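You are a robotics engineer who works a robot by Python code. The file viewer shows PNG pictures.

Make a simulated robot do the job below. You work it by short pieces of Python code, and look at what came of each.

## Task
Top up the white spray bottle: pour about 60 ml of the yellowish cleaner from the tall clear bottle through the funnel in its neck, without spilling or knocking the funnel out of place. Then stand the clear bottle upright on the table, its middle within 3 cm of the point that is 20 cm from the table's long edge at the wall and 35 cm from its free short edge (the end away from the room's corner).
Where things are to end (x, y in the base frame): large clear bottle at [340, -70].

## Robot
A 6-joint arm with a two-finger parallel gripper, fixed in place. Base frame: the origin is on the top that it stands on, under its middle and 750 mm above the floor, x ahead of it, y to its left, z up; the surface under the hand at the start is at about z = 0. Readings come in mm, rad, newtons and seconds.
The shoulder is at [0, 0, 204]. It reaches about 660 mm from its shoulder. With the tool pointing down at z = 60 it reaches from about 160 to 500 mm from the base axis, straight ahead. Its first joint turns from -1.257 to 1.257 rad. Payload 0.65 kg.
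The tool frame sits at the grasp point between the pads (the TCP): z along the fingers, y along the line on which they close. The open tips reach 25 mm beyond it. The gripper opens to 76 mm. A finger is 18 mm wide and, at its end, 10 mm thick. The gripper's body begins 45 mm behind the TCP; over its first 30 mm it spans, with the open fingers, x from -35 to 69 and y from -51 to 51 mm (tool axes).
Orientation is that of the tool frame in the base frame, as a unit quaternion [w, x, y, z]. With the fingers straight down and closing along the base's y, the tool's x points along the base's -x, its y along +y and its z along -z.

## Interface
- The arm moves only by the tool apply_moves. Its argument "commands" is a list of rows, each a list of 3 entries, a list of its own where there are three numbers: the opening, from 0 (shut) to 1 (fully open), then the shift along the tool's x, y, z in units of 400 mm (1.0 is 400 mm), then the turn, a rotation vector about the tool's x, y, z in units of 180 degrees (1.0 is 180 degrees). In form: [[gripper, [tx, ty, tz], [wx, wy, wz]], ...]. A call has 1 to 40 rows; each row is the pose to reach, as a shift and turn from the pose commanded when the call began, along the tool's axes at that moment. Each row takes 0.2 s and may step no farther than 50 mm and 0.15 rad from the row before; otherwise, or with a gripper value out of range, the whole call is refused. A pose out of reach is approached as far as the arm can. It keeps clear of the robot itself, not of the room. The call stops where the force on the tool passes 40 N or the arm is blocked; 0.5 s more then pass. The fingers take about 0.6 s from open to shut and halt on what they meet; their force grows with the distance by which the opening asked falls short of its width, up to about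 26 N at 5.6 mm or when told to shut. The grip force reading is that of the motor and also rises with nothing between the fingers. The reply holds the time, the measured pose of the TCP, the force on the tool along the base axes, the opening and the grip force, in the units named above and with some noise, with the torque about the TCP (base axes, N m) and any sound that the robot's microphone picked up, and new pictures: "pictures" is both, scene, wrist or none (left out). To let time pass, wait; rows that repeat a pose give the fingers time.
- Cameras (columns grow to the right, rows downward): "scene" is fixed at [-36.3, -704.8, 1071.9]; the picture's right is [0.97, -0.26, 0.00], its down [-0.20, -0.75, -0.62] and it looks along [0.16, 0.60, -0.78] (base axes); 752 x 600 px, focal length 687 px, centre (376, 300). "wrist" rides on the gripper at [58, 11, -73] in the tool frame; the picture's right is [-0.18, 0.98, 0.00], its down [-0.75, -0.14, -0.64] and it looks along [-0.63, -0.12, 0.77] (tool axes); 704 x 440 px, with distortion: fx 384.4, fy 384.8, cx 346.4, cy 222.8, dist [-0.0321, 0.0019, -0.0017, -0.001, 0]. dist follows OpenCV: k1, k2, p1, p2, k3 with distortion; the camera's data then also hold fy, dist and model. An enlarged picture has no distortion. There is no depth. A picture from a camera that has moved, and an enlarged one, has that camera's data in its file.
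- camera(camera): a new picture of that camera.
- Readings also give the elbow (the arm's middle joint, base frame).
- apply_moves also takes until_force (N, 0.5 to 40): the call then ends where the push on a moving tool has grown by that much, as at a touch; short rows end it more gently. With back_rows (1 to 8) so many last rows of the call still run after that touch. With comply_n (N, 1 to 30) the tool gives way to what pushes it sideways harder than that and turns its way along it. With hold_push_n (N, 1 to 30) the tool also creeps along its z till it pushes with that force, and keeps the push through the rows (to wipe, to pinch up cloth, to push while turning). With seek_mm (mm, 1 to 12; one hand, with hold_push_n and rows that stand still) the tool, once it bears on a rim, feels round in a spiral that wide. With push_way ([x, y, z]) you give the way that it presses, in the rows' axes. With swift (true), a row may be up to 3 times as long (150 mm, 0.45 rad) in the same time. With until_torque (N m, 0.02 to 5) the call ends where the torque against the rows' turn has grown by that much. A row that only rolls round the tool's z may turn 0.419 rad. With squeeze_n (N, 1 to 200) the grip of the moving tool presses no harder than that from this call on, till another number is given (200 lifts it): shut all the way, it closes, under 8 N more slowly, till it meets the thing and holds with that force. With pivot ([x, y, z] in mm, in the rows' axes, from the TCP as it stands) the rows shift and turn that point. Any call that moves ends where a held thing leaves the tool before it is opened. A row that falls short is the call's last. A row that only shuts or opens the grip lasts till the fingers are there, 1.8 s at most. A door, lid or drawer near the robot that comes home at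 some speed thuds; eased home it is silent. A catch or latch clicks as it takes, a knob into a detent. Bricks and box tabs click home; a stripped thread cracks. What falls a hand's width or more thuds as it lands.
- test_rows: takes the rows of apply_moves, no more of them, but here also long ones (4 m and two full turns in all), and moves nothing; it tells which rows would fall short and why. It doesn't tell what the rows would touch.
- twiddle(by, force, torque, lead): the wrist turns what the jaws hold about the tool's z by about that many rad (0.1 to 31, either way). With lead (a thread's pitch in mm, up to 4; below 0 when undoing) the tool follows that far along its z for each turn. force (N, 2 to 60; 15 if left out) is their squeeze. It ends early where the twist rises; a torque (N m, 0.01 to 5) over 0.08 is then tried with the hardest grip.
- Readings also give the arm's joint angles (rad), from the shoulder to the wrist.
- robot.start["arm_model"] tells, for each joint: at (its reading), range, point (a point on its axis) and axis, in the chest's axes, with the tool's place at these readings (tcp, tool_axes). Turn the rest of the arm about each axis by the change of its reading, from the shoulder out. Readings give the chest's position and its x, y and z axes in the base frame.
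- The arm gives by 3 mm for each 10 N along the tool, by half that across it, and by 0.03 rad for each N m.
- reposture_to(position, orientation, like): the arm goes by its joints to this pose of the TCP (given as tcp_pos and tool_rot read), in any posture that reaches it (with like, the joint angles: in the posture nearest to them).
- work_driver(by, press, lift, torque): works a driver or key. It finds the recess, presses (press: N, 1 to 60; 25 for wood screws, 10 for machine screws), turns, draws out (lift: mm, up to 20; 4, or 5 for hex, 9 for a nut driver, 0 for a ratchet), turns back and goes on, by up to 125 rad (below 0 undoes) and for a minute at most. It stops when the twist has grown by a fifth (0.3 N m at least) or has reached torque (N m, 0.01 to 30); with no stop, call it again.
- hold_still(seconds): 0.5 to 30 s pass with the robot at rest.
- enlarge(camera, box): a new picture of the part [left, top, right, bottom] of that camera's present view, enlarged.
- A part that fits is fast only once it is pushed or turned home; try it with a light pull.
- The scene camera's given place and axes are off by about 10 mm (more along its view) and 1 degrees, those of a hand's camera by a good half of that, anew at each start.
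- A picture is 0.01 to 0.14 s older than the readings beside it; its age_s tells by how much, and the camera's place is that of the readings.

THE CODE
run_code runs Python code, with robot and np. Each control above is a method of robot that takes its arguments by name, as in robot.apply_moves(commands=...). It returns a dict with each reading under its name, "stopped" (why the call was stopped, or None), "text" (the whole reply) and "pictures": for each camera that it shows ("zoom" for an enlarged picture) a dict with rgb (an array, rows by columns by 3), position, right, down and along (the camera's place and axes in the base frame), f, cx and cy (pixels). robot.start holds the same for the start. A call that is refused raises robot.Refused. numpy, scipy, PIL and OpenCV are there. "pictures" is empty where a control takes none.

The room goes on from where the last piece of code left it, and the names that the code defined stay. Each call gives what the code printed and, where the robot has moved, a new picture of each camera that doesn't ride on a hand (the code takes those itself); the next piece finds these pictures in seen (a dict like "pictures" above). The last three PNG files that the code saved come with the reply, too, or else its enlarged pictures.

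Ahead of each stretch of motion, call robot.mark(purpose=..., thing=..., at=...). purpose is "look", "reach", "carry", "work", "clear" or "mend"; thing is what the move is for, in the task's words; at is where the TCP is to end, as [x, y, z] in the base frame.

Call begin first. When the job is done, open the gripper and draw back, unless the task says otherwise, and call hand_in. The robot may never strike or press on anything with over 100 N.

Request:
begin()

```text
The code runs in /workdir/runs/start0.
clock: 0.0
tcp_pos: [192.6, -198.5, 370.0]
tool_rot: [0.0, 0.0, 1.0, -0.001]
force: [-0.4, -0.9, 0.3]
moment: [-0.01, -0.02, 0.0]
finger_gap: 76.0
finger_force: 0.0
joint angles: [0.798, 0.136, 0.0, 0.843, -0.002, 1.569, -0.798]
elbow: [17.5, -20.3, 401.4]
chest position: [0.9, 0.1, 204.2]
chest axes: [[1.0, 0.0004, 0.0], [-0.0004, 1.0, 0.0], [0.0, 0.0, 1.0]]
at 0 s; pictures: scene
```

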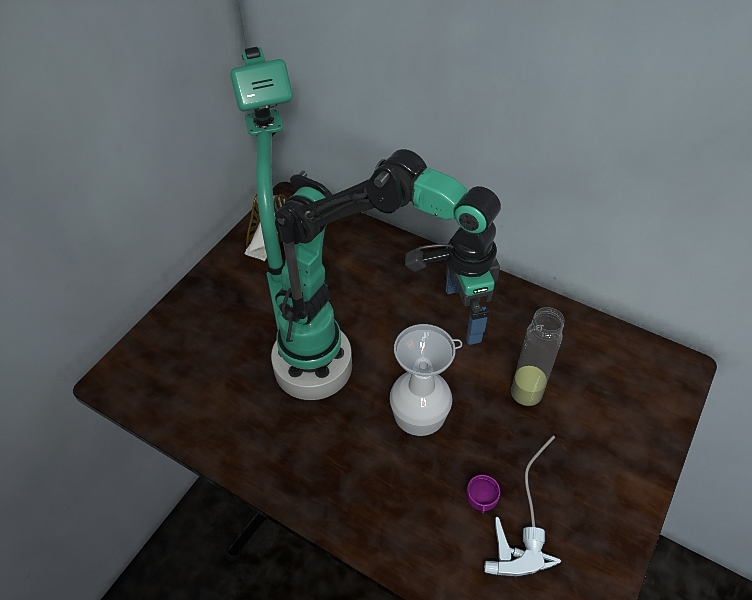

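```python
print(robot.start.keys())
for k,v in robot.start.items():
    if k not in('pictures',): print(k, v)
p=robot.start['pictures']
for k,v in p.items():
    print(k,{a:b for a,b in v.items() if a!='rgb'})
from PIL import Image
w=robot.camera(camera='wrist')
print(w['text'])
print({a:b for a,b in w['pictures']['wrist'].items() if a!='rgb'})
Image.fromarray(w['pictures']['wrist']['rgb']).save('w0.png')
z1=robot.enlarge(camera='scene',box=[370,300,490,450])
print({a:b for a,b in z1['pictures']['zoom'].items() if a!='rgb'},z1['pictures']['zoom']['rgb'].shape)
Image.fromarray(z1['pictures']['zoom']['rgb']).save('z1.png')
z2=robot.enlarge(camera='scene',box=[480,290,600,420])
print({a:b for a,b in z2['pictures']['zoom'].items() if a!='rgb'},z2['pictures']['zoom']['rgb'].shape)
Image.fromarray(z2['pictures']['zoom']['rgb']).save('z2.png')
```

```text
dict_keys(['stopped', 'text', 'clock', 'tcp_pos', 'tool_rot', 'force', 'moment', 'finger_gap', 'finger_force', 'joint angles', 'elbow', 'chest position', 'chest axes', 'pictures', 'arm_model'])
stopped None
text clock: 0.0
tcp_pos: [192.6, -198.5, 370.0]
tool_rot: [0.0, 0.0, 1.0, -0.001]
force: [-0.4, -0.9, 0.3]
moment: [-0.01, -0.02, 0.0]
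finger_gap: 76.0
finger_force: 0.0
joint angles: [0.798, 0.136, 0.0, 0.843, -0.002, 1.569, -0.798]
elbow: [17.5, -20.3, 401.4]
chest position: [0.9, 0.1, 204.2]
chest axes: [[1.0, 0.0004, 0.0], [-0.0004, 1.0, 0.0], [0.0, 0.0, 1.0]]
clock 0.0
tcp_pos [192.6, -198.5, 370.0]
tool_rot [0.0, 0.0, 1.0, -0.001]
force [-0.4, -0.9, 0.3]
moment [-0.01, -0.02, 0.0]
finger_gap 76.0
finger_force 0.0
joint angles [0.798, 0.136, 0.0, 0.843, -0.002, 1.569, -0.798]
elbow [17.5, -20.3, 401.4]
chest position [0.9, 0.1, 204.2]
chest axes [[1.0, 0.0004, 0.0], [-0.0004, 1.0, 0.0], [0.0, 0.0, 1.0]]
arm_model {'at': [0.79796, 0.13579, 0.0, 0.84247, -0.00157, 1.56888, -0.79727], 'range': [[-1.20428, 1.20428], [-0.90757, 1.46608], [0.0, 0.0], [0.48869, 2.9147], [-2.86234, 2.86234], [-2.00713, 2.00713], [-3.00197, 3.00197]], 'point': [[0.0, 0.0, -104.0], [0.0, 0.0, 0.0], [5.7, -5.8, 59.5], [18.9, -19.4, 198.2], [123.1, -126.2, 331.3], [192.9, -197.8, 331.3], [192.9, -198.0, 272.3]], 'axis': [[0.0, 0.0, -1.0], [0.0, 0.0, 0.0], [0.0, 0.0, 0.0], [0.0, 0.0, 0.0], [0.6982, -0.7159, 0.0], [0.7159, 0.6982, -0.0016], [0.0002, -0.0025, -1.0]], 'slides': [False, False, False, False, False, False, False], 'tcp': [193.0, -198.2, 165.3], 'tool_axes': [[-1.0, 0.0007, -0.0002], [0.0007, 1.0, -0.0025], [0.0002, -0.0025, -1.0]]}
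scene {'position': array([ -36.3, -704.8, 1071.9]), 'right': array([ 0.9668, -0.2554,  0.    ]), 'down': array([-0.1994, -0.7548, -0.6249]), 'along': array([ 0.1596,  0.6042, -0.7807]), 'f': 686.8, 'cx': 376.0, 'cy': 300.0, 'age_s': 0.089}
wrist {'position': array([ 135.6, -185.9,  442.3]), 'right': array([ 0.1853,  0.9827, -0.0043]), 'down': array([ 0.7524, -0.139 ,  0.6438]), 'along': array([ 0.632 , -0.1226, -0.7652]), 'f': 384.4, 'cx': 346.4, 'cy': 222.8, 'fy': 384.8, 'dist': array([-0.0321,  0.0019, -0.0017, -0.001 ,  0.    ]), 'model': 'radial', 'age_s': 0.03}
taken
{'position': array([ 135.6, -185.9,  442.3]), 'right': array([ 0.1853,  0.9827, -0.0043]), 'down': array([ 0.7524, -0.139 ,  0.6438]), 'along': array([ 0.632 , -0.1226, -0.7652]), 'f': 384.4, 'cx': 346.4, 'cy': 222.8, 'fy': 384.8, 'dist': array([-0.0321,  0.0019, -0.0017, -0.001 ,  0.    ]), 'model': 'radial', 'age_s': 0.03}
{'position': array([ -36.3, -704.8, 1071.9]), 'right': array([ 0.9668, -0.2554,  0.    ]), 'down': array([-0.1994, -0.7548, -0.6249]), 'along': array([ 0.1596,  0.6042, -0.7807]), 'f': 2747.1, 'cx': 160.0, 'cy': 0.0, 'age_s': 0.089} (600, 752, 3)
{'position': array([ -36.3, -704.8, 1071.9]), 'right': array([ 0.9668, -0.2554,  0.    ]), 'down': array([-0.1994, -0.7548, -0.6249]), 'along': array([ 0.1596,  0.6042, -0.7807]), 'f': 3169.8, 'cx': -380.9, 'cy': 46.2, 'age_s': 0.089} (600, 752, 3)
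at 0 s; pictures: w0.png, z1.png, z2.png
```

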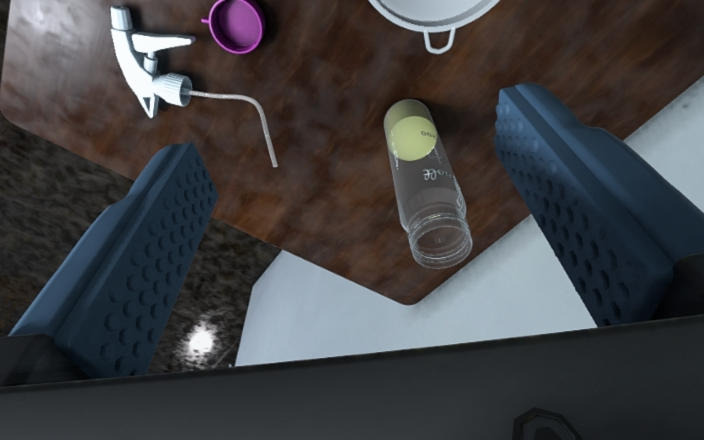

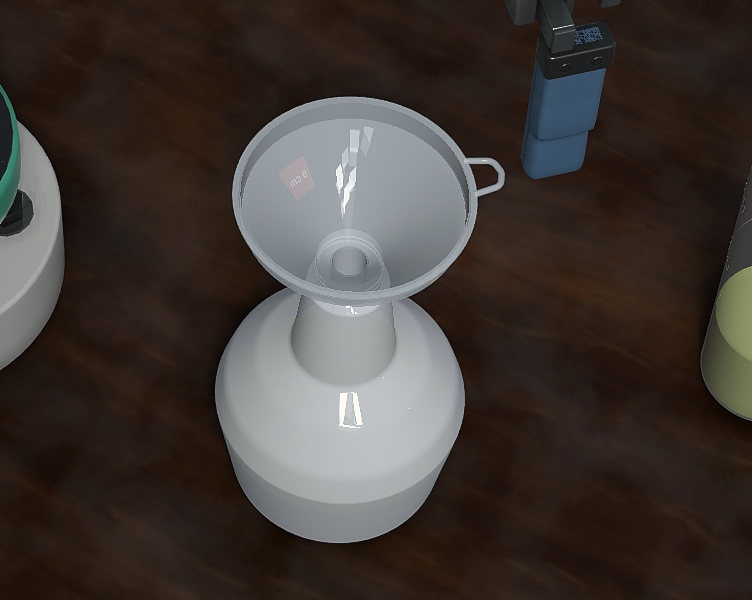

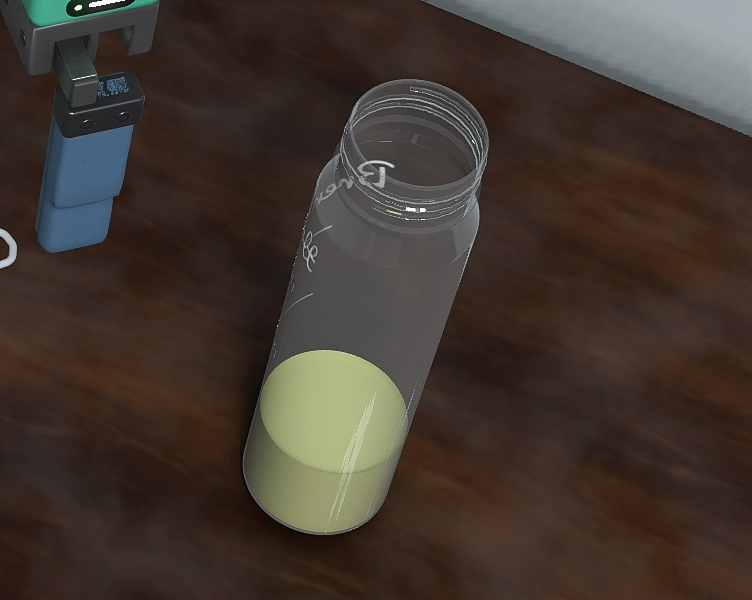

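```python
z3=robot.enlarge(camera='wrist',box=[350,85,510,285])
print({a:b for a,b in z3['pictures']['zoom'].items() if a!='rgb'},z3['pictures']['zoom']['rgb'].shape)
Image.fromarray(z3['pictures']['zoom']['rgb']).save('z3.png')
z4=robot.enlarge(camera='wrist',box=[350,0,520,100])
print({a:b for a,b in z4['pictures']['zoom'].items() if a!='rgb'},z4['pictures']['zoom']['rgb'].shape)
Image.fromarray(z4['pictures']['zoom']['rgb']).save('z4.png')
z5=robot.enlarge(camera='scene',box=[230,250,400,420])
print({a:b for a,b in z5['pictures']['zoom'].items() if a!='rgb'},z5['pictures']['zoom']['rgb'].shape)
Image.fromarray(z5['pictures']['zoom']['rgb']).save('z5.png')
```

```text
{'position': array([ 135.6, -185.9,  442.3]), 'right': array([ 0.1853,  0.9827, -0.0043]), 'down': array([ 0.7524, -0.139 ,  0.6438]), 'along': array([ 0.632 , -0.1226, -0.7652]), 'f': 842.0, 'cx': 166.9, 'cy': 304.0, 'age_s': 0.03} (442, 704, 3)
{'position': array([ 135.6, -185.9,  442.3]), 'right': array([ 0.1853,  0.9827, -0.0043]), 'down': array([ 0.7524, -0.139 ,  0.6438]), 'along': array([ 0.632 , -0.1226, -0.7652]), 'f': 1563.4, 'cx': -14.7, 'cy': 929.7, 'age_s': 0.03} (442, 704, 3)
{'position': array([ -36.3, -704.8, 1071.9]), 'right': array([ 0.9668, -0.2554,  0.    ]), 'down': array([-0.1994, -0.7548, -0.6249]), 'along': array([ 0.1596,  0.6042, -0.7807]), 'f': 2424.0, 'cx': 591.3, 'cy': 176.5, 'age_s': 0.089} (600, 752, 3)
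at 0 s; pictures: z3.png, z4.png, z5.png
```

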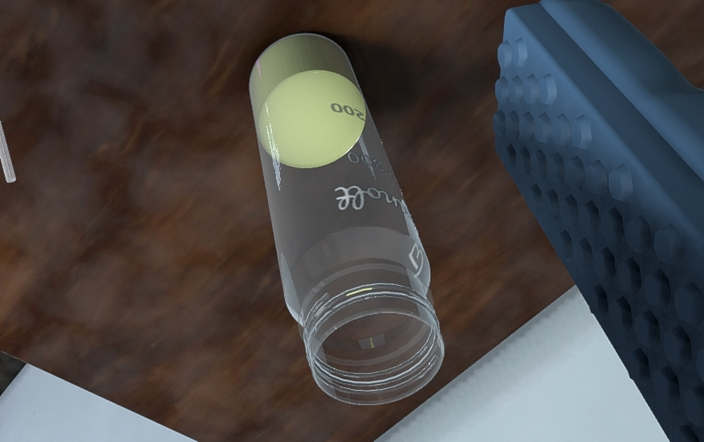

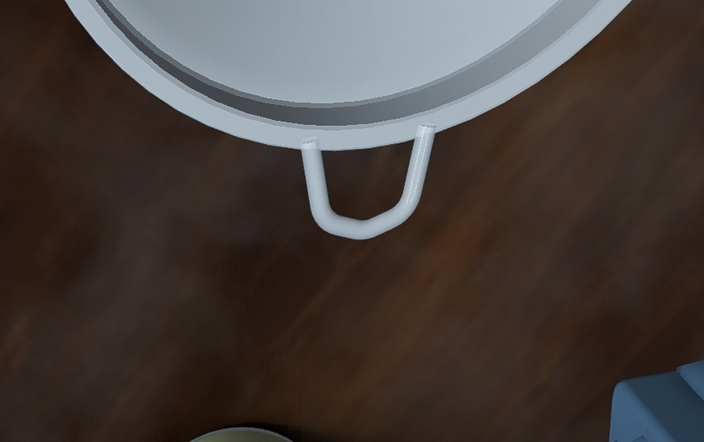

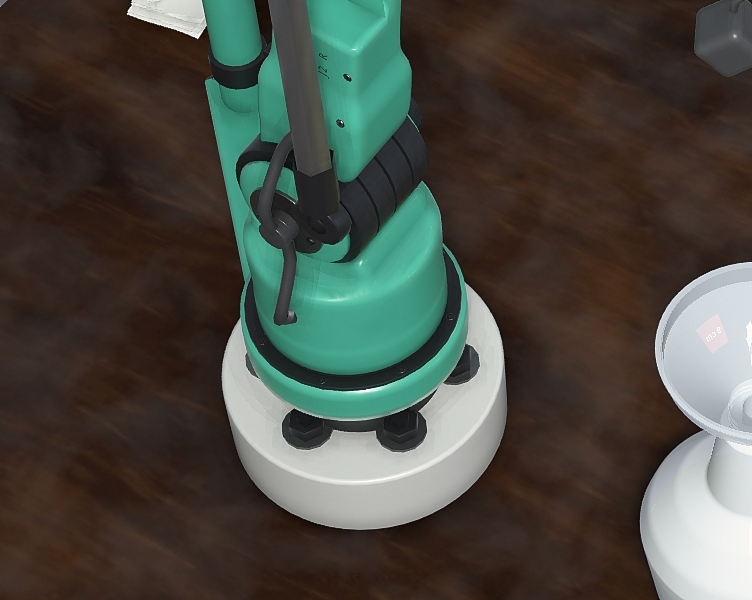

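```python
import cv2
from scipy.optimize import least_squares
from scipy.spatial.transform import Rotation as Rot
def ray(c,u,v):
    if 'dist' in c and c.get('dist') is not None:
        K=np.array([[c['f'],0,c['cx']],[0,c.get('fy',c['f']),c['cy']],[0,0,1]])
        x,y=cv2.undistortPoints(np.array([[[u,v]]],float),K,np.array(c['dist'],float))[0,0]
    else:
        x=(u-c['cx'])/c['f']; y=(v-c['cy'])/c['f']
    d=np.array(c['along'])+x*np.array(c['right'])+y*np.array(c['down'])
    return d/np.linalg.norm(d)
def onz(c,u,v,z):
    d=ray(c,u,v); p=np.array(c['position']); return p+d*(z-p[2])/d[2]
def proj(c,P):
    P=np.atleast_2d(P)-np.array(c['position'])
    x=P@np.array(c['right']); y=P@np.array(c['down']); z=P@np.array(c['along'])
    x=x/z;y=y/z
    if 'dist' in c and c.get('dist') is not None:
        k1,k2,p1,p2,k3=c['dist']; r2=x*x+y*y
        s=1+k1*r2+k2*r2*r2+k3*r2**3
        x,y=x*s+2*p1*x*y+p2*(r2+2*x*x), y*s+p1*(r2+2*y*y)+2*p2*x*y
    return np.c_[c['f']*x+c['cx'],c.get('fy',c['f'])*y+c['cy']]
def tri(obs):
    A=np.zeros((3,3));b=np.zeros(3)
    for c,u,v in obs:
        d=ray(c,u,v);M=np.eye(3)-np.outer(d,d);A+=M;b+=M@np.array(c['position'])
    X=np.linalg.solve(A,b)
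    return X,[np.linalg.norm(np.cross(X-np.array(c['position']),ray(c,u,v))) for c,u,v in obs]
S=robot.start['pictures']['scene'];W0=w['pictures']['wrist']
Z1,Z2,Z3,Z4,Z5=[z['pictures']['zoom'] for z in (z1,z2,z3,z4,z5)]
for uv in [(73,392),(718,360),(640,598),(290,180),(500,269),(600,312),(400,563),(200,474),(680,480)]:
    print(uv,onz(S,*uv,0).round())
for uv in [(410,305),(0,115),(280,250),(530,215),(700,77)]:
    print('w',uv,onz(W0,*uv,0).round())
print('mouth',tri([(Z2,416,135),(Z3,376,352)]))
print('liq',tri([(Z2,333,411),(Z3,312,119)]))
print('loop',tri([(Z1,503,176),(Z4,361,232)]))
print('bottom',onz(Z2,316,472,0),onz(Z3,300,82,0))
print('spray bottom',onz(Z1,337,455,0))
print('base',onz(Z5,366,415,0))
```

```text
(73, 392) [-400.   59.    0.]
(718, 360) [ 764. -177.    0.]
(640, 598) [ 417. -523.    0.]
(290, 180) [ 81. 521.   0.]
(500, 269) [453. 139.   0.]
(600, 312) [602. -17.   0.]
(400, 563) [  87. -383.    0.]
(200, 474) [-195. -159.    0.]
(680, 480) [ 571. -372.    0.]
w (410, 305) [ 716. -178.    0.]
w (0, 115) [ 251. -649.    0.]
w (280, 250) [ 538. -372.    0.]
w (530, 215) [536.  15.   0.]
w (700, 77) [359. 190.   0.]
mouth (array([ 393.90668191, -141.10536558,  191.52429004]), [np.float64(8.951998492965092), np.float64(8.951998492964956)])
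liq (array([ 384.731126  , -145.46321618,   20.1275098 ]), [np.float64(15.51117216525862), np.float64(15.51117216525867)])
loop (array([ 235.40681799, -142.47964484,  186.23279193]), [np.float64(16.16103001491254), np.float64(16.16103001491258)])
bottom [ 391.857853   -151.07912477    0.        ] [ 354.43544002 -153.09715539    0.        ]
spray bottom [ 192.65845587 -143.84502777    0.        ]
base [27.49215367 -0.10678792  0.        ]
at 0 s; pictures: none, as the robot has not moved
```

```python
def zoom(cam,box,name):
    z=robot.enlarge(camera=cam,box=box)['pictures']['zoom']
    Image.fromarray(z['rgb']).save(name+'.png'); return z
Z6=zoom('scene',[440,425,640,585],'z6')
Z7=zoom('wrist',[90,0,350,180],'z7')
Z8=zoom('scene',[390,225,550,355],'z8')
```

```text
at 0 s; pictures: z6.png, z7.png, z8.png
```

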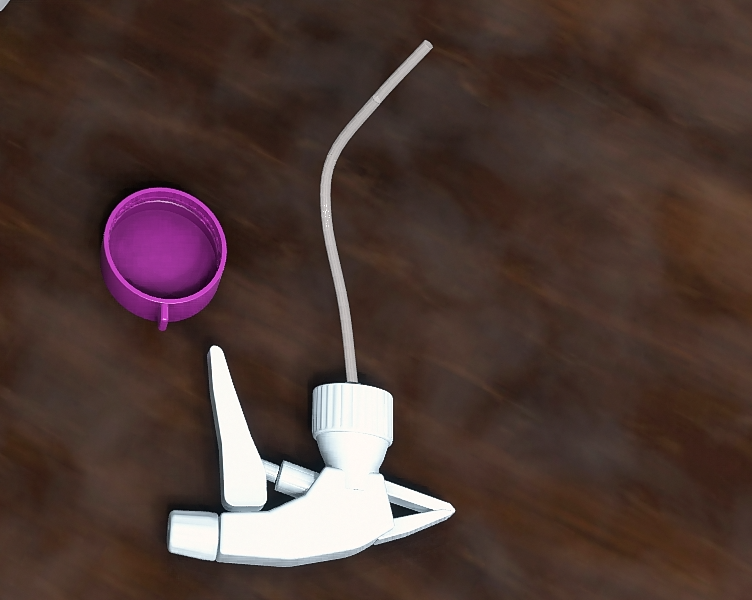

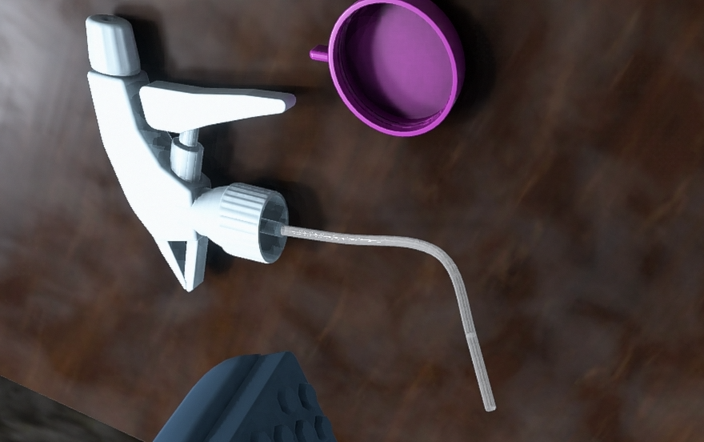

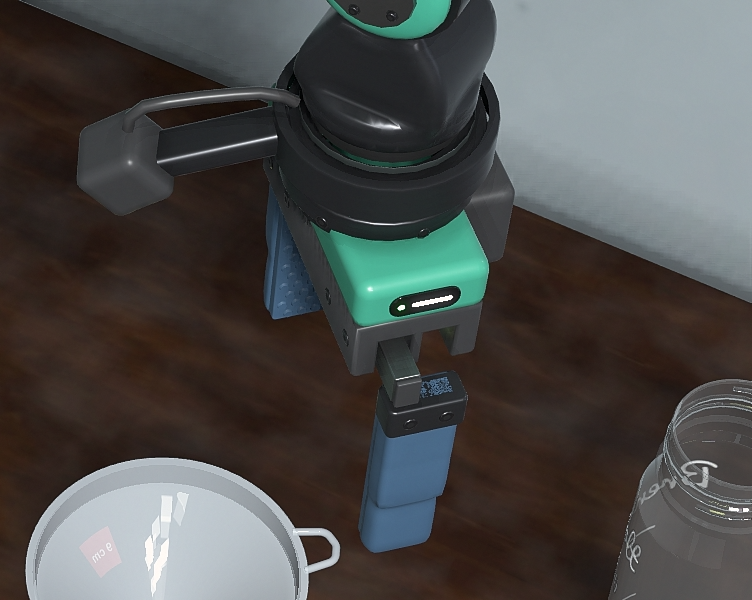

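```python
Z9=zoom('scene',[620,310,752,420],'z9')
Z10=zoom('wrist',[260,200,560,340],'z10')
Z11=zoom('wrist',[0,0,704,440],'z11')
```

```text
at 0 s; pictures: z9.png, z10.png, z11.png
```

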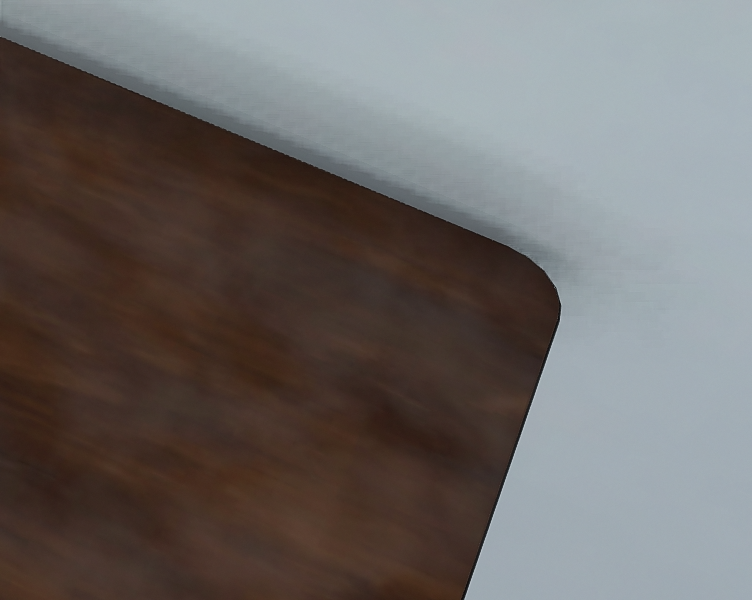

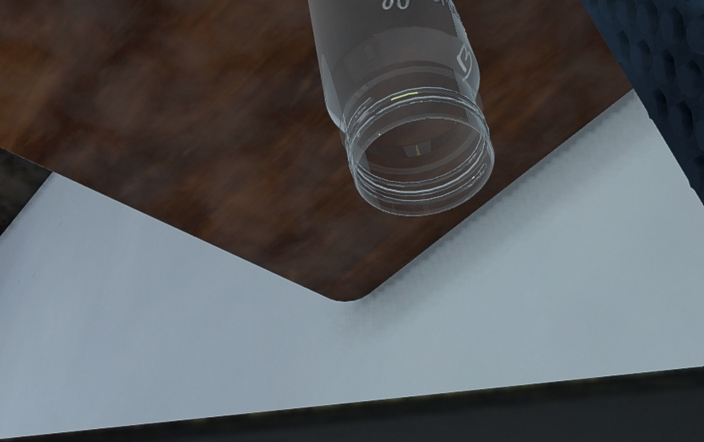

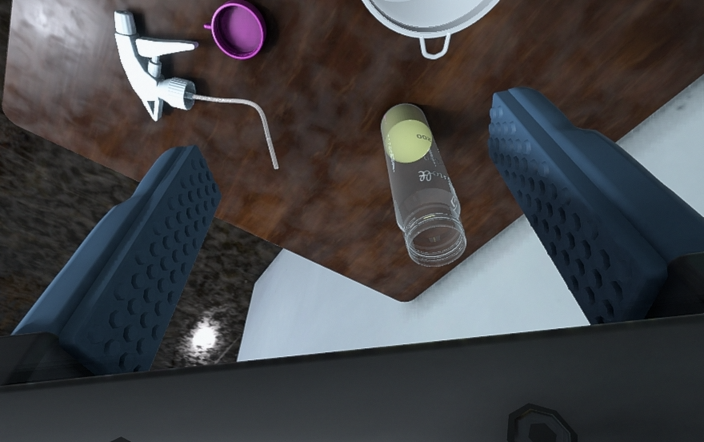

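```python
def Rq(q): return Rot.from_quat([q[1],q[2],q[3],q[0]]).as_matrix()
R0=Rq(robot.start['tool_rot']);P0=np.array(robot.start['tcp_pos'])
def corr(c,p):
    # p: rotvec (in the camera's axes), shift (camera axes)
    M=np.array([c['right'],c['down'],c['along']]).T
    U,_,Vt=np.linalg.svd(M);M=U@Vt
    M2=M@Rot.from_rotvec(p[:3]).as_matrix()
    d=dict(c); d['right'],d['down'],d['along']=M2.T; d['position']=np.array(c['position'])+M@p[3:6]
    return d
def isS(c): return c['position'][2]>1000
pts={'tube':[(Z6,429,44),(Z7,490,409)],'joint':[(Z6,377,99),(Z7,472,335)],'trig':[(Z6,215,348),(Z7,294,100)],
'rear':[(Z6,454,511),(Z7,190,291)],'tab':[(Z6,163,328),(Z7,311,53)],'noz':[(Z6,168,532),(Z7,104,19)],'loop':[(Z1,501,176),(Z4,361,230)]}
circ={'cap':[(Z6,[(104,240),(160,188),(227,252),(168,303),(120,203),(210,208),(122,285),(210,288)]),(Z7,[(328,50),(403,136),(457,80),(350,108),(440,120),(425,12),(345,10)])],
'mouth':[(Z2,[(343,130),(408,79),(489,140),(368,90),(462,94)]),(Z3,[(370,405),(444,355),(330,393),(420,392),(312,365)])],
'liq':[(Z2,[(260,403),(325,350),(407,418),(340,472),(280,365),(385,373),(285,452)]),(Z3,[(259,122),(313,70),(365,115),(308,168),(275,84),(350,152),(272,154)])],
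'fun':[(Z1,[(232,195),(349,97),(478,205),(360,304),(270,122),(440,126),(270,272),(445,272)]),(Z4,[(66,0),(130,74),(220,130),(330,151),(500,108),(580,53),(631,0)])],
'bbot':[(Z2,[(323,535),(262,506),(290,528),(365,522)]),(Z3,[(305,33),(275,43),(335,42)])],
'base':[(Z5,[(362,529),(300,516),(430,512),(260,487),(475,477)])],
'sbot':[(Z1,[(338,542),(280,524),(400,521),(255,500)])]}
lines={'wall':[(Z9,0,37),(Z9,500,243),(Z8,515,205),(Z8,752,302),(Z10,375,289),(Z10,633,90),(Z11,702,75)],
'free':[(Z9,553,330),(Z9,462,598),(Z10,325,295),(Z10,0,148),(Z7,0,376),(Z7,140,440),(S,639,598)]}
known=[(Z8,366,553,P0+R0@[9,-48,25],4),(Z8,431,543,P0+R0@[-9,-48,25],4),(Z8,272,319,P0+R0@[9,38,25],4)]
print(proj(Z11,[P0+R0@[a,b,25] for a in (9,-9) for b in(38,-38)]))
print(proj(Z8,[k[3] for k in known]))
pn=list(pts)
def unpack(x):
    d={'s':x[:6],'w':x[6:12]};i=12
    for n in pn: d[n]=x[i:i+3];i+=3
    d['capc']=x[i:i+4];i+=4
    d['b']=x[i:i+7];i+=7 # x,y,H,rm,zl,rl,rb
    d['f']=x[i:i+4];i+=4
    d['rbase']=x[i];i+=1
    d['sb']=x[i:i+3];i+=3
    d['l']=x[i:i+3];i+=3
    return d
def cres(c,uv,cx,cy,z,r):
    t=np.linspace(0,2*np.pi,361)
    Q=proj(c,np.c_[cx+r*np.cos(t),cy+r*np.sin(t),z+0*t]);out=[]
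    for p in np.array(uv,float):
        i=np.argmin(((Q[:-1]-p)**2).sum(1));tg=Q[(i+1)%360]-Q[(i-1)%360];tg/=np.linalg.norm(tg)
        e=p-Q[i];out.append(tg[0]*e[1]-tg[1]*e[0])
    return out
def res(x):
    d=unpack(x);C=lambda c:corr(c,d['s'] if isS(c) else d['w']);r=[]
    r+=list(d['s'][:3]/0.012)+list(d['s'][3:]/[7,7,12])+list(d['w'][:3]/0.007)+list(d['w'][3:]/4)
    for n in pn:
        for c,u,v in pts[n]: r+=list((proj(C(c),d[n])[0]-[u,v])/3)
    b=d['b']
    G={'cap':d['capc'],'mouth':(b[0],b[1],b[2],b[3]),'liq':(b[0],b[1],b[4],b[5]),'fun':d['f'],'bbot':(b[0],b[1],3,b[6]),'base':(0,0,0,d['rbase']),'sbot':(d['sb'][0],d['sb'][1],2,d['sb'][2])}
    for n in circ:
        for c,uv in circ[n]: r+=list(np.array(cres(C(c),uv,*G[n]))/2)
    r+=[(b[6]-b[5]-0.5)/1,(d['sb'][0]-d['f'][0])/2,(d['sb'][1]-d['f'][1])/2]
    a,o1,o2=d['l']
    for c,u,v in lines['wall']: r.append((onz(C(c),u,v,0)[:2]@[np.cos(a),np.sin(a)]-o1)/1.5)
    for c,u,v in lines['free']: r.append((onz(C(c),u,v,0)[:2]@[np.sin(a),-np.cos(a)]-o2)/1.5)
    for c,u,v,P,s in known: r+=list((proj(C(c),P)[0]-[u,v])/s)
    return np.array(r)
x0=np.r_[np.zeros(12),np.concatenate([tri(pts[n])[0] for n in pn]),[240,-300,20,26],[360,-150,200,22,55,28,29],[170,-145,200,46],70,[170,-145,45],[0.78,380,640]]
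sol=least_squares(res,x0,loss='soft_l1',x_scale='jac');D=unpack(sol.x)
np.set_printoptions(precision=3,suppress=True,linewidth=150)
for k,v in D.items():print(k,v)
print(sol.cost,np.round(res(sol.x),1))
sd=unpack(np.sqrt(np.diag(np.linalg.inv(sol.jac.T@sol.jac))));print(sd['b'],sd['f'])
```

```text
[[468.89558383 112.97492023]
 [210.04985989 157.51516807]
 [467.29175237 168.16325984]
 [232.64033848 204.40957451]]
[[286.65965914 578.49414143]
 [348.06174146 564.84239583]
 [192.65099935 344.97278361]]
s [-0.004 -0.016  0.003 -7.742  3.298  2.562]
w [-0.003  0.004  0.003 -1.064  0.832 12.692]
tube [ 327.61  -293.899  112.049]
joint [ 307.766 -299.613   83.923]
trig [ 221.822 -359.939   18.036]
rear [ 291.455 -446.168   17.389]
tab [ 205.773 -345.783   15.958]
noz [ 179.534 -423.898   12.552]
loop [ 220.81  -148.395  197.694]
capc [ 217.059 -313.558   21.226   25.837]
b [ 358.083 -154.061  221.585   23.203   48.502   27.088   26.942]
f [ 163.1   -143.535  198.059   47.164]
rbase 69.87337943383022
sb [ 162.785 -144.244   43.069]
l [  0.784 389.24  639.81 ]
15.032341172784792 [-0.3 -1.3  0.3 -1.1  0.5  0.2 -0.4  0.5  0.4 -0.3  0.2  3.2 -0.   0.   0.   0.   0.  -0.  -0.  -0.  -0.6  0.1  0.1  0.5  0.2 -0.1 -0.1 -0.2  0.4
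 -0.1 -0.  -0.4  0.1 -0.  -0.  -0.1  0.3 -0.2 -0.  -0.1 -0.2 -0.3  0.4 -0.4 -0.2  0.8  0.6 -0.3  0.   0.3 -0.1 -0.3 -0.6  0.4  0.   2.3 -0.4 -0.1
 -0.2  0.6  0.3 -0.8 -0.8  1.2 -0.4  0.4 -0.1 -0.  -0.6 -0.3  0.1  0.2 -0.1  0.1 -0.9  0.5  1.4  0.8 -0.1 -0.5  0.3 -0.2  1.   0.4  0.9  0.  -0.
  0.  -0.3 -0.1 -0.   0.7  0.2 -1.4  0.2 -0.7  0.2  0.1 -0.2 -0.1 -0.2  0.4  0.  -0.  -0.1 -0.3  0.6  0.1 -0.3 -0.3 -0.6 -0.2 -0.4 -0.5 -0.6  0.4
  0.5 -0.4  0.6  0.1 -0.2 -0.2 -0.7  0.4  0.1  0.   0.5  0.5  0.4 -0.3 -0.6 -0.2  0.5]
[1.595 2.226 1.787 0.543 1.608 0.325 0.772] [0.955 2.    2.514 0.437]
at 0 s; pictures: none, as the robot has not moved
```

```python
from scipy.spatial.transform import Slerp
CMD={'P':P0.copy(),'R':np.diag([-1.,1,-1])}
def rows_of(poses):
    out=[]
    for P,R,g in poses:
        t=CMD['R'].T@(np.array(P)-CMD['P'])/400
        r=Rot.from_matrix(CMD['R'].T@R).as_rotvec()/np.pi
        out.append([float(g),[float(a) for a in t],[float(a) for a in r]])
    return out
def steps(poses):
    Pp,Rp=CMD['P'],CMD['R'];m=[]
    for P,R,g in poses:
        m.append((np.linalg.norm(P-Pp),Rot.from_matrix(Rp.T@R).magnitude()));Pp,Rp=P,R
    return np.array(m).max(0)
def go(poses,**kw):
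    r=robot.apply_moves(commands=rows_of(poses),**kw)
    if r['stopped'] is None: CMD['P'],CMD['R']=np.array(poses[-1][0],float),poses[-1][1].copy()
    else: print('STOPPED',r['stopped'])
    print(r['text'])
    print('err',np.array(r['tcp_pos'])-CMD['P'],np.degrees(Rot.from_matrix(Rq(r['tool_rot'])@CMD['R'].T).as_rotvec()))
    return r
def side(yaw,tilt=0):
    a=np.radians(yaw);z=np.array([np.sin(a),-np.cos(a),0]);x=np.array([0,0,1.]);y=np.cross(z,x)
    return np.c_[x,y,z]@Rot.from_rotvec([0,0,np.radians(tilt)]).as_matrix()
def ik(P,R):
    W=P-166*R[:,2];az=np.arctan2(W[1],W[0]);r=np.hypot(W[0],W[1])-99.7;h=W[2]-204
    L=np.hypot(r,h);m=np.arctan2(r,h);hf=np.arccos(min(1,L/400))
    e=np.array([np.cos(az),np.sin(az),0]);q6=np.arccos(R[:,2]@e)
    return np.array([-az,m-hf,m+hf,q6])
def box(x,y,z,n=4): return np.array(np.meshgrid(np.linspace(*x,n),np.linspace(*y,n),np.linspace(*z,n))).reshape(3,-1).T
def handpts(gap=76):
    h=gap/2
    return np.vstack([box((-9,9),(h,h+14),(-45,25)),box((-9,9),(-h-14,-h),(-45,25)),box((-35,35),(-51,51),(-75,-45),6),box((35,85),(-10,30),(-100,-50)),box((-42,42),(-42,42),(-210,-75),6)])
def dcyl(Q,c,r,z1):
    dr=np.hypot(Q[:,0]-c[0],Q[:,1]-c[1])-r;dz=Q[:,2]-z1
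    return np.where((dr>0)&(dz>0),np.hypot(dr,dz),np.maximum(dr,dz)).min()
def ease(n): 
    t=np.arange(1,n+1)/n; return 0.5-0.5*np.cos(np.pi*t)
def bez(ps,s):
    ps=[np.array(p,float) for p in ps]
    while len(ps)>1: ps=[a+(b-a)*s for a,b in zip(ps[:-1],ps[1:])]
    return ps[0]
B=np.array([358.,-154]);F=np.array([163.,-143.5,198])
Rg=side(8);G=np.array([*B,110.]);PRE=G-85*Rg[:,2]
sl=Slerp([0,1],Rot.from_matrix([CMD['R'],Rg]))
path=[(bez([CMD['P'],[280,-110,350],[342,-40,215],PRE],s),sl(s).as_matrix(),1) for s in ease(24)]
print(steps(path))
for P,R,g in path:
    Q=P+handpts()@R.T
    print(P.round(),ik(P,R).round(2),round(dcyl(Q,B,28,222)),round(dcyl(Q,F,62,200)),round(Q[:,2].min()))
print(robot.test_rows(commands=rows_of(path+[(G,Rg,1),(G+[0,0,100],Rg,1),(np.array([290,-125,220.]),side(8,60),1),(np.array([285,-127,230.]),side(8,92),1),(np.array([340,-70,150.]),Rg,1),(np.array([340,-70,108.]),Rg,1),(np.array([340,-70,125.])-75*Rg[:,2],Rg,1)]))['text'])
print(side(8,85))
```

```text
[24.158  0.142]
[ 194. -197.  370.] [0.79 0.14 0.84 1.57] 177 144 344
[ 197. -194.  369.] [0.76 0.13 0.85 1.57] 174 143 343
[ 202. -188.  367.] [0.71 0.12 0.86 1.57] 169 139 339
[ 210. -181.  364.] [0.64 0.11 0.89 1.57] 163 135 335
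[ 219. -172.  360.] [0.56 0.1  0.92 1.59] 155 128 328
[ 229. -161.  354.] [0.46 0.09 0.98 1.61] 146 120 319
[ 241. -149.  346.] [0.36 0.09 1.05 1.64] 134 110 309
[ 253. -137.  336.] [0.26 0.09 1.14 1.69] 117 100 296
[ 265. -124.  323.] [0.16 0.11 1.25 1.74] 99 89 282
[ 278. -112.  308.] [0.07 0.13 1.37 1.8 ] 81 79 266
[ 290. -100.  291.] [-0.01  0.18  1.51  1.85] 62 71 248
[301. -90. 272.] [-0.08  0.24  1.66  1.9 ] 43 64 231
[311. -81. 252.] [-0.14  0.31  1.81  1.93] 26 60 212
[319. -74. 232.] [-0.18  0.4   1.96  1.95] 15 61 195
[327. -68. 212.] [-0.22  0.49  2.1   1.96] 17 66 178
[333. -65. 192.] [-0.25  0.59  2.24  1.94] 26 70 161
[337. -63. 174.] [-0.27  0.68  2.37  1.92] 32 73 141
[341. -63. 158.] [-0.28  0.78  2.49  1.88] 37 75 123
[343. -64. 143.] [-0.29  0.86  2.59  1.84] 40 77 106
[345. -65. 131.] [-0.29  0.93  2.68  1.8 ] 42 78 92
[345. -67. 122.] [-0.29  0.99  2.74  1.77] 43 79 81
[346. -68. 115.] [-0.29  1.03  2.79  1.74] 43 79 74
[346. -69. 111.] [-0.29  1.06  2.82  1.72] 43 79 69
[346. -70. 110.] [-0.28  1.07  2.83  1.72] 43 79 68
every row is in reach
[[-0.986 -0.086  0.139]
 [-0.139 -0.012 -0.99 ]
 [ 0.087 -0.996  0.   ]]
at 0 s; pictures: scene
```

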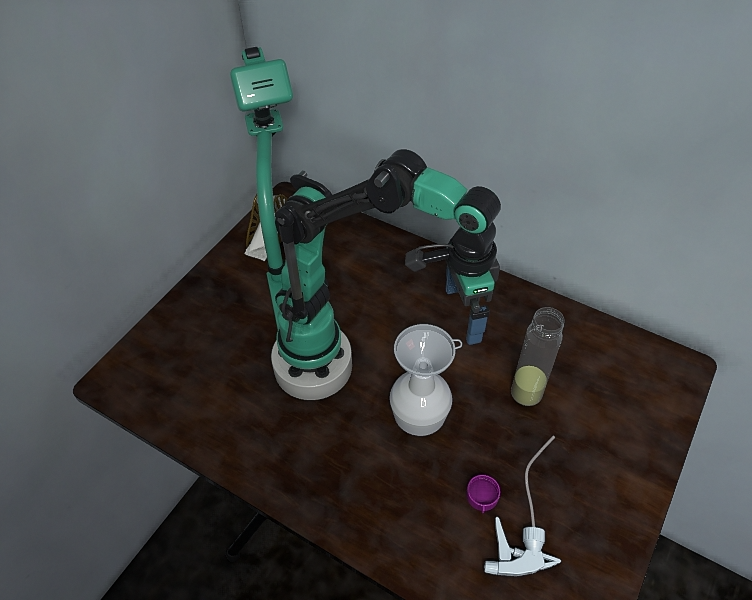

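```python
def Rz(a): return Rot.from_rotvec([0,0,np.radians(a)]).as_matrix()
path=[(bez([CMD['P'],[270,-100,360],[335,-20,235],PRE],s),Rz(17*np.sin(np.pi*s))@sl(s).as_matrix(),1) for s in ease(26)]
st=steps(path);print(st)
cl=np.array([[dcyl(P+handpts()@R.T,B,28,222),dcyl(P+handpts()@R.T,F,62,200),ik(P,R)[3]] for P,R,g in path])
print(cl.min(0),cl.max(0))
t=robot.test_rows(commands=rows_of(path))['text'];print(t)
if st[1]<0.15 and cl[:,0].min()>22 and 'every row' in t:
    robot.mark(purpose='reach',thing='tall clear bottle',at=[float(a) for a in PRE])
    r1=go(path,pictures='wrist')
    W1=r1['pictures']['wrist'];Image.fromarray(W1['rgb']).save('w1.png')
```

```text
[22.128  0.141]
[39.662 60.035  1.567] [177.28  144.601   1.802]
every row is in reach
clock: 5.7
tcp_pos: [347.5, -70.8, 108.7]
tool_rot: [0.465, 0.533, -0.463, 0.535]
force: [1.1, 0.2, 0.6]
moment: [-0.04, -0.01, -0.02]
finger_gap: 76.0
finger_force: 0.2
joint angles: [-0.283, 1.082, 0.0, 2.829, -1.576, 1.714, -1.571]
elbow: [172.6, 50.3, 300.5]
joints allow a turn about the tool's z of: [4.538, -1.396]
chest position: [0.9, 0.1, 204.2]
chest axes: [[1.0, 0.0, 0.0], [0.0, 1.0, 0.0], [0.0, 0.0, 1.0]]
err [ 1.33  -0.973 -1.3  ] [-0.229 -0.016  0.024]
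at 6 s; pictures: scene, w1.png
```

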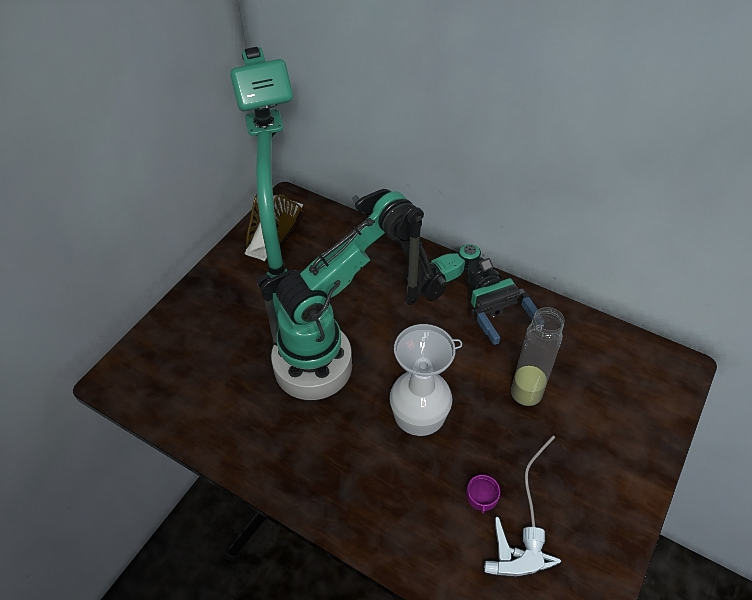

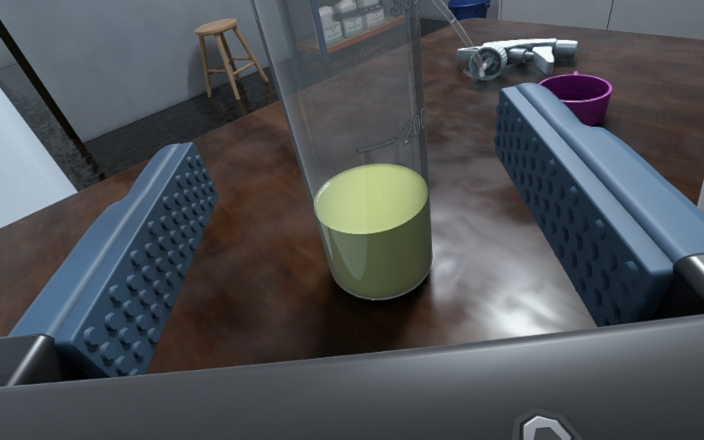

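```python
Z12=zoom('wrist',[270,130,490,310],'z12')
Z13=zoom('wrist',[230,0,500,170],'z13')
Z14=zoom('scene',[440,240,590,360],'z14')
P1=np.array(r1['tcp_pos']);R1=Rq(r1['tool_rot'])
print(proj(corr(Z14,D['s']),[P1+R1@[a,b,25] for a in (9,-9) for b in(38,48,-38,-48)]))
```

```text
[[303.862 484.549]
 [277.663 494.006]
 [499.681 413.871]
 [525.021 404.725]
 [297.248 515.242]
 [271.35  524.644]
 [490.853 444.953]
 [515.912 435.856]]
at 6 s; pictures: z12.png, z13.png, z14.png
```

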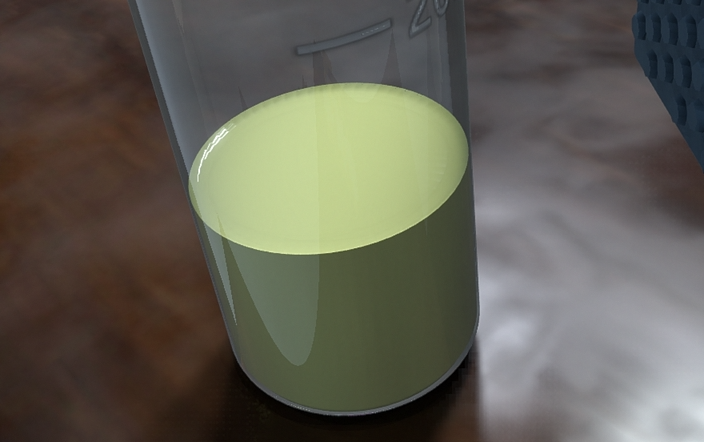

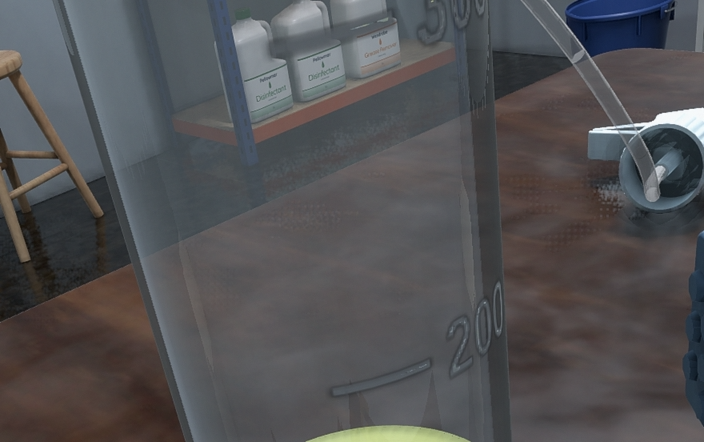

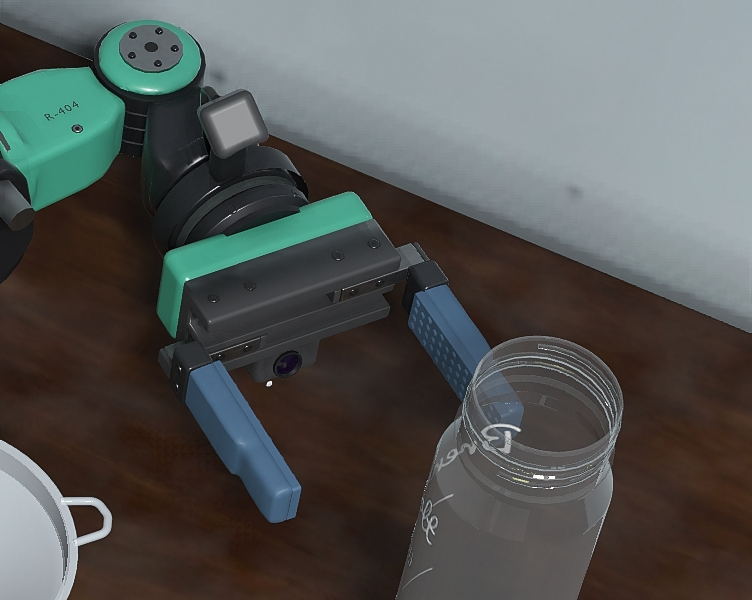

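```python
circ['liq'].append((Z12,[(189,185),(210,134),(270,98),(355,82),(430,101),(468,152),(440,208),(380,242),(305,254),(240,244),(203,218)]))
circ['bbot'].append((Z12,[(340,417),(290,408),(400,406),(450,374),(255,388)]))
known+=[(Z14,301,486,P1+R1@[9,38,25],4),(Z14,296,515,P1+R1@[-9,38,25],4),(Z14,271,524,P1+R1@[-9,48,25],4),(Z14,523,405,P1+R1@[9,-48,25],4)]
pts['tube2']=None;del pts['tube2']
pts['joint'].append((Z13,579,57))
sil=[(Z13,53,0),(Z13,131,265),(Z13,186,440),(Z13,491,30),(Z13,502,240),(Z13,510,430),(Z12,130,0),(Z12,222,318),(Z12,465,5),(Z12,478,290),(Z2,245,450),(Z2,300,250),(Z2,462,282),(Z2,392,485),(Z3,250,95),(Z3,279,270),(Z3,356,80),(Z3,418,232)]
def sdist(c,u,v,b):
    d=ray(c,u,v)[:2];d/=np.linalg.norm(d);e=np.array(b)-np.array(c['position'])[:2]
    return abs(d[0]*e[1]-d[1]*e[0])
def res2(x):
    d=unpack(x[:-1]);C=lambda c:corr(c,d['s'] if isS(c) else d['w'])
    return np.r_[res(x[:-1]),[(sdist(C(c),u,v,d['b'][:2])-x[-1])/0.5 for c,u,v in sil]]
sol2=least_squares(res2,np.r_[sol.x,28],loss='soft_l1',x_scale='jac');D=unpack(sol2.x[:-1])
for k,v in D.items():print(k,v)
print('Rout',sol2.x[-1],sol2.cost,np.round(res2(sol2.x),1))
def oncyl(c,u,v,b,r):
    d=ray(c,u,v);p=np.array(c['position']);e=p[:2]-b
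    A=d[:2]@d[:2];Bq=2*e@d[:2];Cq=e@e-r*r;s=np.sqrt(Bq*Bq-4*A*Cq)
    return p+d*(-Bq-s)/2/A,p+d*(-Bq+s)/2/A
B=D['b'][:2].copy();RO=sol2.x[-1]
for c,u,v in [(Z12,300,50),(Z12,388,24),(Z13,336,392),(Z13,428,364),(Z13,435,42),(Z13,460,377)]: print(oncyl(corr(c,D['w']),u,v,B,RO))
# overlay
def overlay(c,curves,name,col=(255,0,0)):
    im=c['rgb'].copy();cc=corr(c,D['s'] if isS(c) else D['w'])
    for Q in curves:
        for p in proj(cc,Q):
            if abs(p).max()<3000: cv2.circle(im,(int(round(p[0])),int(round(p[1]))),1,col,-1)
    Image.fromarray(im).save(name+'.png')
def ring(x,y,z,r,n=40):
    t=np.linspace(0,2*np.pi,n,endpoint=False);return np.c_[x+r*np.cos(t),y+r*np.sin(t),z+0*t]
b=D['b']
Z15=zoom('scene',[500,300,590,390],'z15')
overlay(Z15,[ring(*B,b[2],b[3]),ring(*B,195,b[3]-.5),ring(*B,180,RO),ring(*B,b[4],b[5])],'o1')
overlay(Z3,[ring(*B,b[2],b[3]),ring(*B,195,b[3]-.5),ring(*B,180,RO),ring(*B,b[4],b[5])],'o2')
```

```text
s [-0.003 -0.017 -0.001 -6.944  4.474 -0.516]
w [-0.003  0.008 -0.002 -1.497  2.29  12.086]
tube [ 329.735 -293.526  111.825]
joint [ 309.982 -299.278   82.905]
trig [ 223.974 -360.351   17.45 ]
rear [ 294.301 -446.464   16.762]
tab [ 207.791 -346.235   15.365]
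noz [ 181.858 -424.733   12.015]
loop [ 221.894 -147.915  197.229]
capc [ 218.949 -313.833   20.622   25.939]
b [ 359.961 -153.311  221.984   23.099   48.186   27.372   27.392]
f [ 163.796 -143.427  197.701   47.432]
rbase 70.80624747744776
sb [ 163.677 -144.357   43.392]
l [  0.789 390.315 641.725]
Rout 28.06866039208659 25.14518672238012 [-0.2 -1.4 -0.1 -1.   0.6 -0.  -0.4  1.2 -0.2 -0.4  0.6  3.   0.1 -0.1 -0.1 -0.1  0.1  0.1  0.1 -0.3 -0.1 -0.1 -0.5  0.1  0.   0.5  0.3 -0.1 -0.1
 -0.4  0.5 -0.1 -0.  -0.4  0.3 -0.  -0.  -0.2  0.5 -0.2 -0.  -0.2 -0.2 -0.3  0.3 -0.4 -0.3  0.7  0.6 -0.3  0.   0.4 -0.1 -0.2 -0.6  0.4 -0.   3.7
 -0.4 -0.9  0.4  0.   0.2  0.1 -1.1  1.5 -0.7  0.6 -0.3 -0.7 -0.8 -0.2 -0.3  0.2 -0.8  0.3 -0.5  0.1  1.1  0.9 -0.8 -0.2  1.3  0.6  0.6 -0.7  0.1
  0.8  0.7 -0.1 -0.  -0.8 -0.5  0.1 -0.4  1.   0.2  0.7  0.1 -0.2  0.1 -0.3 -0.1 -0.1  0.8  0.4 -1.2 -0.  -0.7  0.1 -0.5  0.1 -0.2  0.2  0.1  0.4
 -0.4 -0.9  1.2  0.5  0.1  0.1 -0.3 -0.4  0.7  0.1 -0.3 -0.4 -0.5 -0.1 -0.5 -0.5 -0.6  0.2  0.4 -0.1  0.7  0.   0.1  0.  -1.   0.3  0.  -0.1  0.5
 -0.2  0.4 -1.  -0.5 -0.5  0.6  0.2  0.2 -0.2  0.6 -0.4  0.7 -0.   0.8 -0.2  0.3 -0.4 -0.   0.  -0.5 -1.   0.3  0.3 -0.3 -0.2 -0.6  0.5  0.8  0.5
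  0.7 -1.3  0.7]
(array([ 355.47 , -125.604,   88.561]), array([ 366.491, -180.61 ,   57.366]))
(array([ 342.901, -131.023,   88.464]), array([ 347.194, -178.308,   62.777]))
(array([ 355.414, -125.613,   88.364]), array([ 366.411, -180.629,   57.076]))
(array([ 342.846, -131.065,   88.373]), array([ 347.109, -178.264,   62.707]))
(array([ 338.349, -135.401,  127.919]), array([ 340.34 , -173.383,  119.604]))
(array([ 338.797, -134.875,   83.707]), array([ 340.993, -174.   ,   61.641]))
at 6 s; pictures: z15.png, o1.png, o2.png
```

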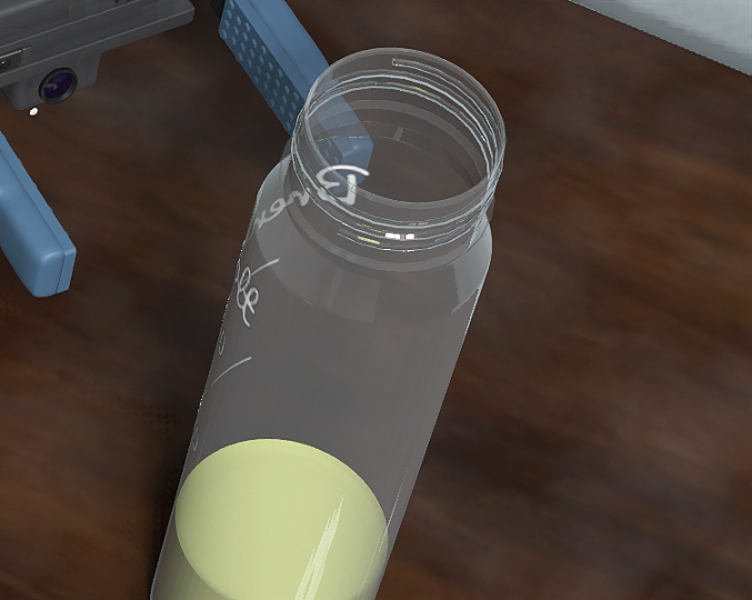

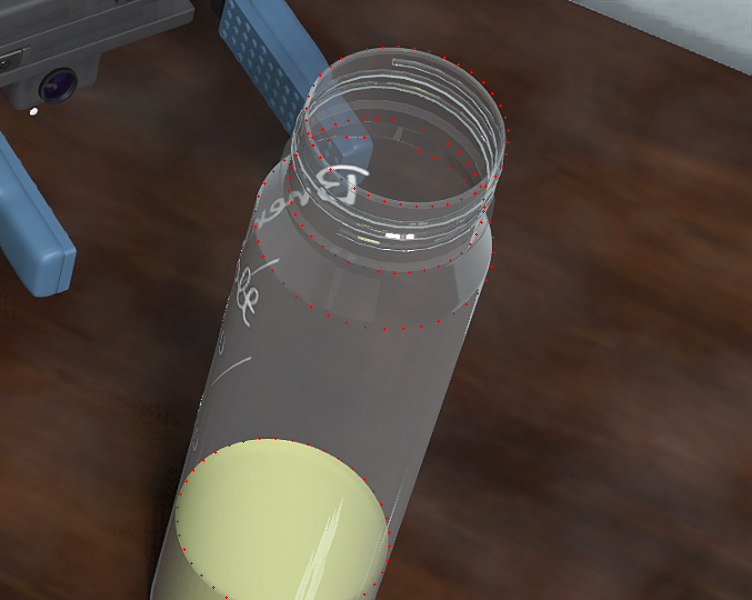

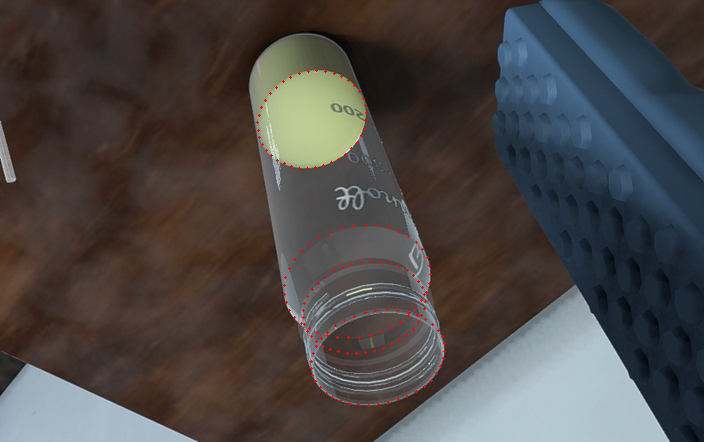

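```python
def prof(z,ri=27.3,rn=21.8): return np.interp(z,[3,180,195,222],[ri,ri,rn,rn])
zz=np.linspace(3,222,877)
def vol_plane(theta,h0,ri=27.3):
    # liquid where  z*cos - u*sin <= h0  (u toward the pour side)
    th=np.radians(theta);r=prof(zz,ri);u0=np.clip((zz*np.cos(th)-h0)/max(np.sin(th),1e-6),-r,r)
    A=r*r*np.arccos(u0/r)-u0*np.sqrt(np.maximum(r*r-u0*u0,0));return np.trapezoid(A,zz)/1000
def vkeep(theta,head=0): 
    th=np.radians(theta);return vol_plane(theta,222*np.cos(th)-21.8*np.sin(th)+head)
print('V0',vol_plane(0,48.2))
for th in range(74,92): print(th,round(vkeep(th),1),round(vkeep(th,1),1),round(vkeep(th,2),1))
G=np.array([B[0]-1.0,B[1]+0.7,111.])
A=CMD['P'].copy()
lat=(G-A)-((G-A)@Rg[:,2])*Rg[:,2]
path=[(A+lat*min(1,2*s)+((G-A)@Rg[:,2])*Rg[:,2]*s,Rg,1) for s in ease(8)]
robot.mark(purpose='reach',thing='tall clear bottle',at=[float(a) for a in G])
r2=go(path+[(G,Rg,0)],squeeze_n=20,pictures='wrist')
Image.fromarray(r2['pictures']['wrist']['rgb']).save('w2.png')
```

```text
V0 105.65556619432641
74 326.2 333.6 341.0
75 313.8 321.8 329.6
76 299.7 308.2 316.6
77 283.4 292.6 301.7
78 264.6 274.5 284.3
79 244.2 254.4 264.6
80 222.8 233.2 243.6
81 200.9 211.3 221.9
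82 178.7 189.1 199.7
83 156.5 166.8 177.3
84 134.6 144.7 155.0
85 113.1 122.9 133.0
86 92.4 101.8 111.6
87 72.7 81.6 90.9
88 54.2 62.5 71.3
89 37.3 44.9 53.0
90 22.5 29.2 36.5
91 10.7 16.0 22.2
clock: 9.1
tcp_pos: [357.8, -152.6, 110.0]
tool_rot: [0.464, 0.533, -0.464, 0.535]
force: [-1.2, 0.2, 0.0]
moment: [-0.01, 0.02, 0.01]
finger_gap: 54.4
finger_force: 18.4
joint angles: [-0.035, 1.066, 0.0, 2.833, -1.574, 1.466, -1.569]
elbow: [175.0, 3.0, 299.8]
joints allow a turn about the tool's z of: [4.538, -1.396]
chest position: [0.9, 0.1, 204.2]
chest axes: [[1.0, 0.0, 0.0], [0.0, 1.0, 0.0], [0.0, 0.0, 1.0]]
err [-1.161  0.011 -1.   ] [-0.106 -0.122  0.024]
at 9 s; pictures: scene, w2.png
```

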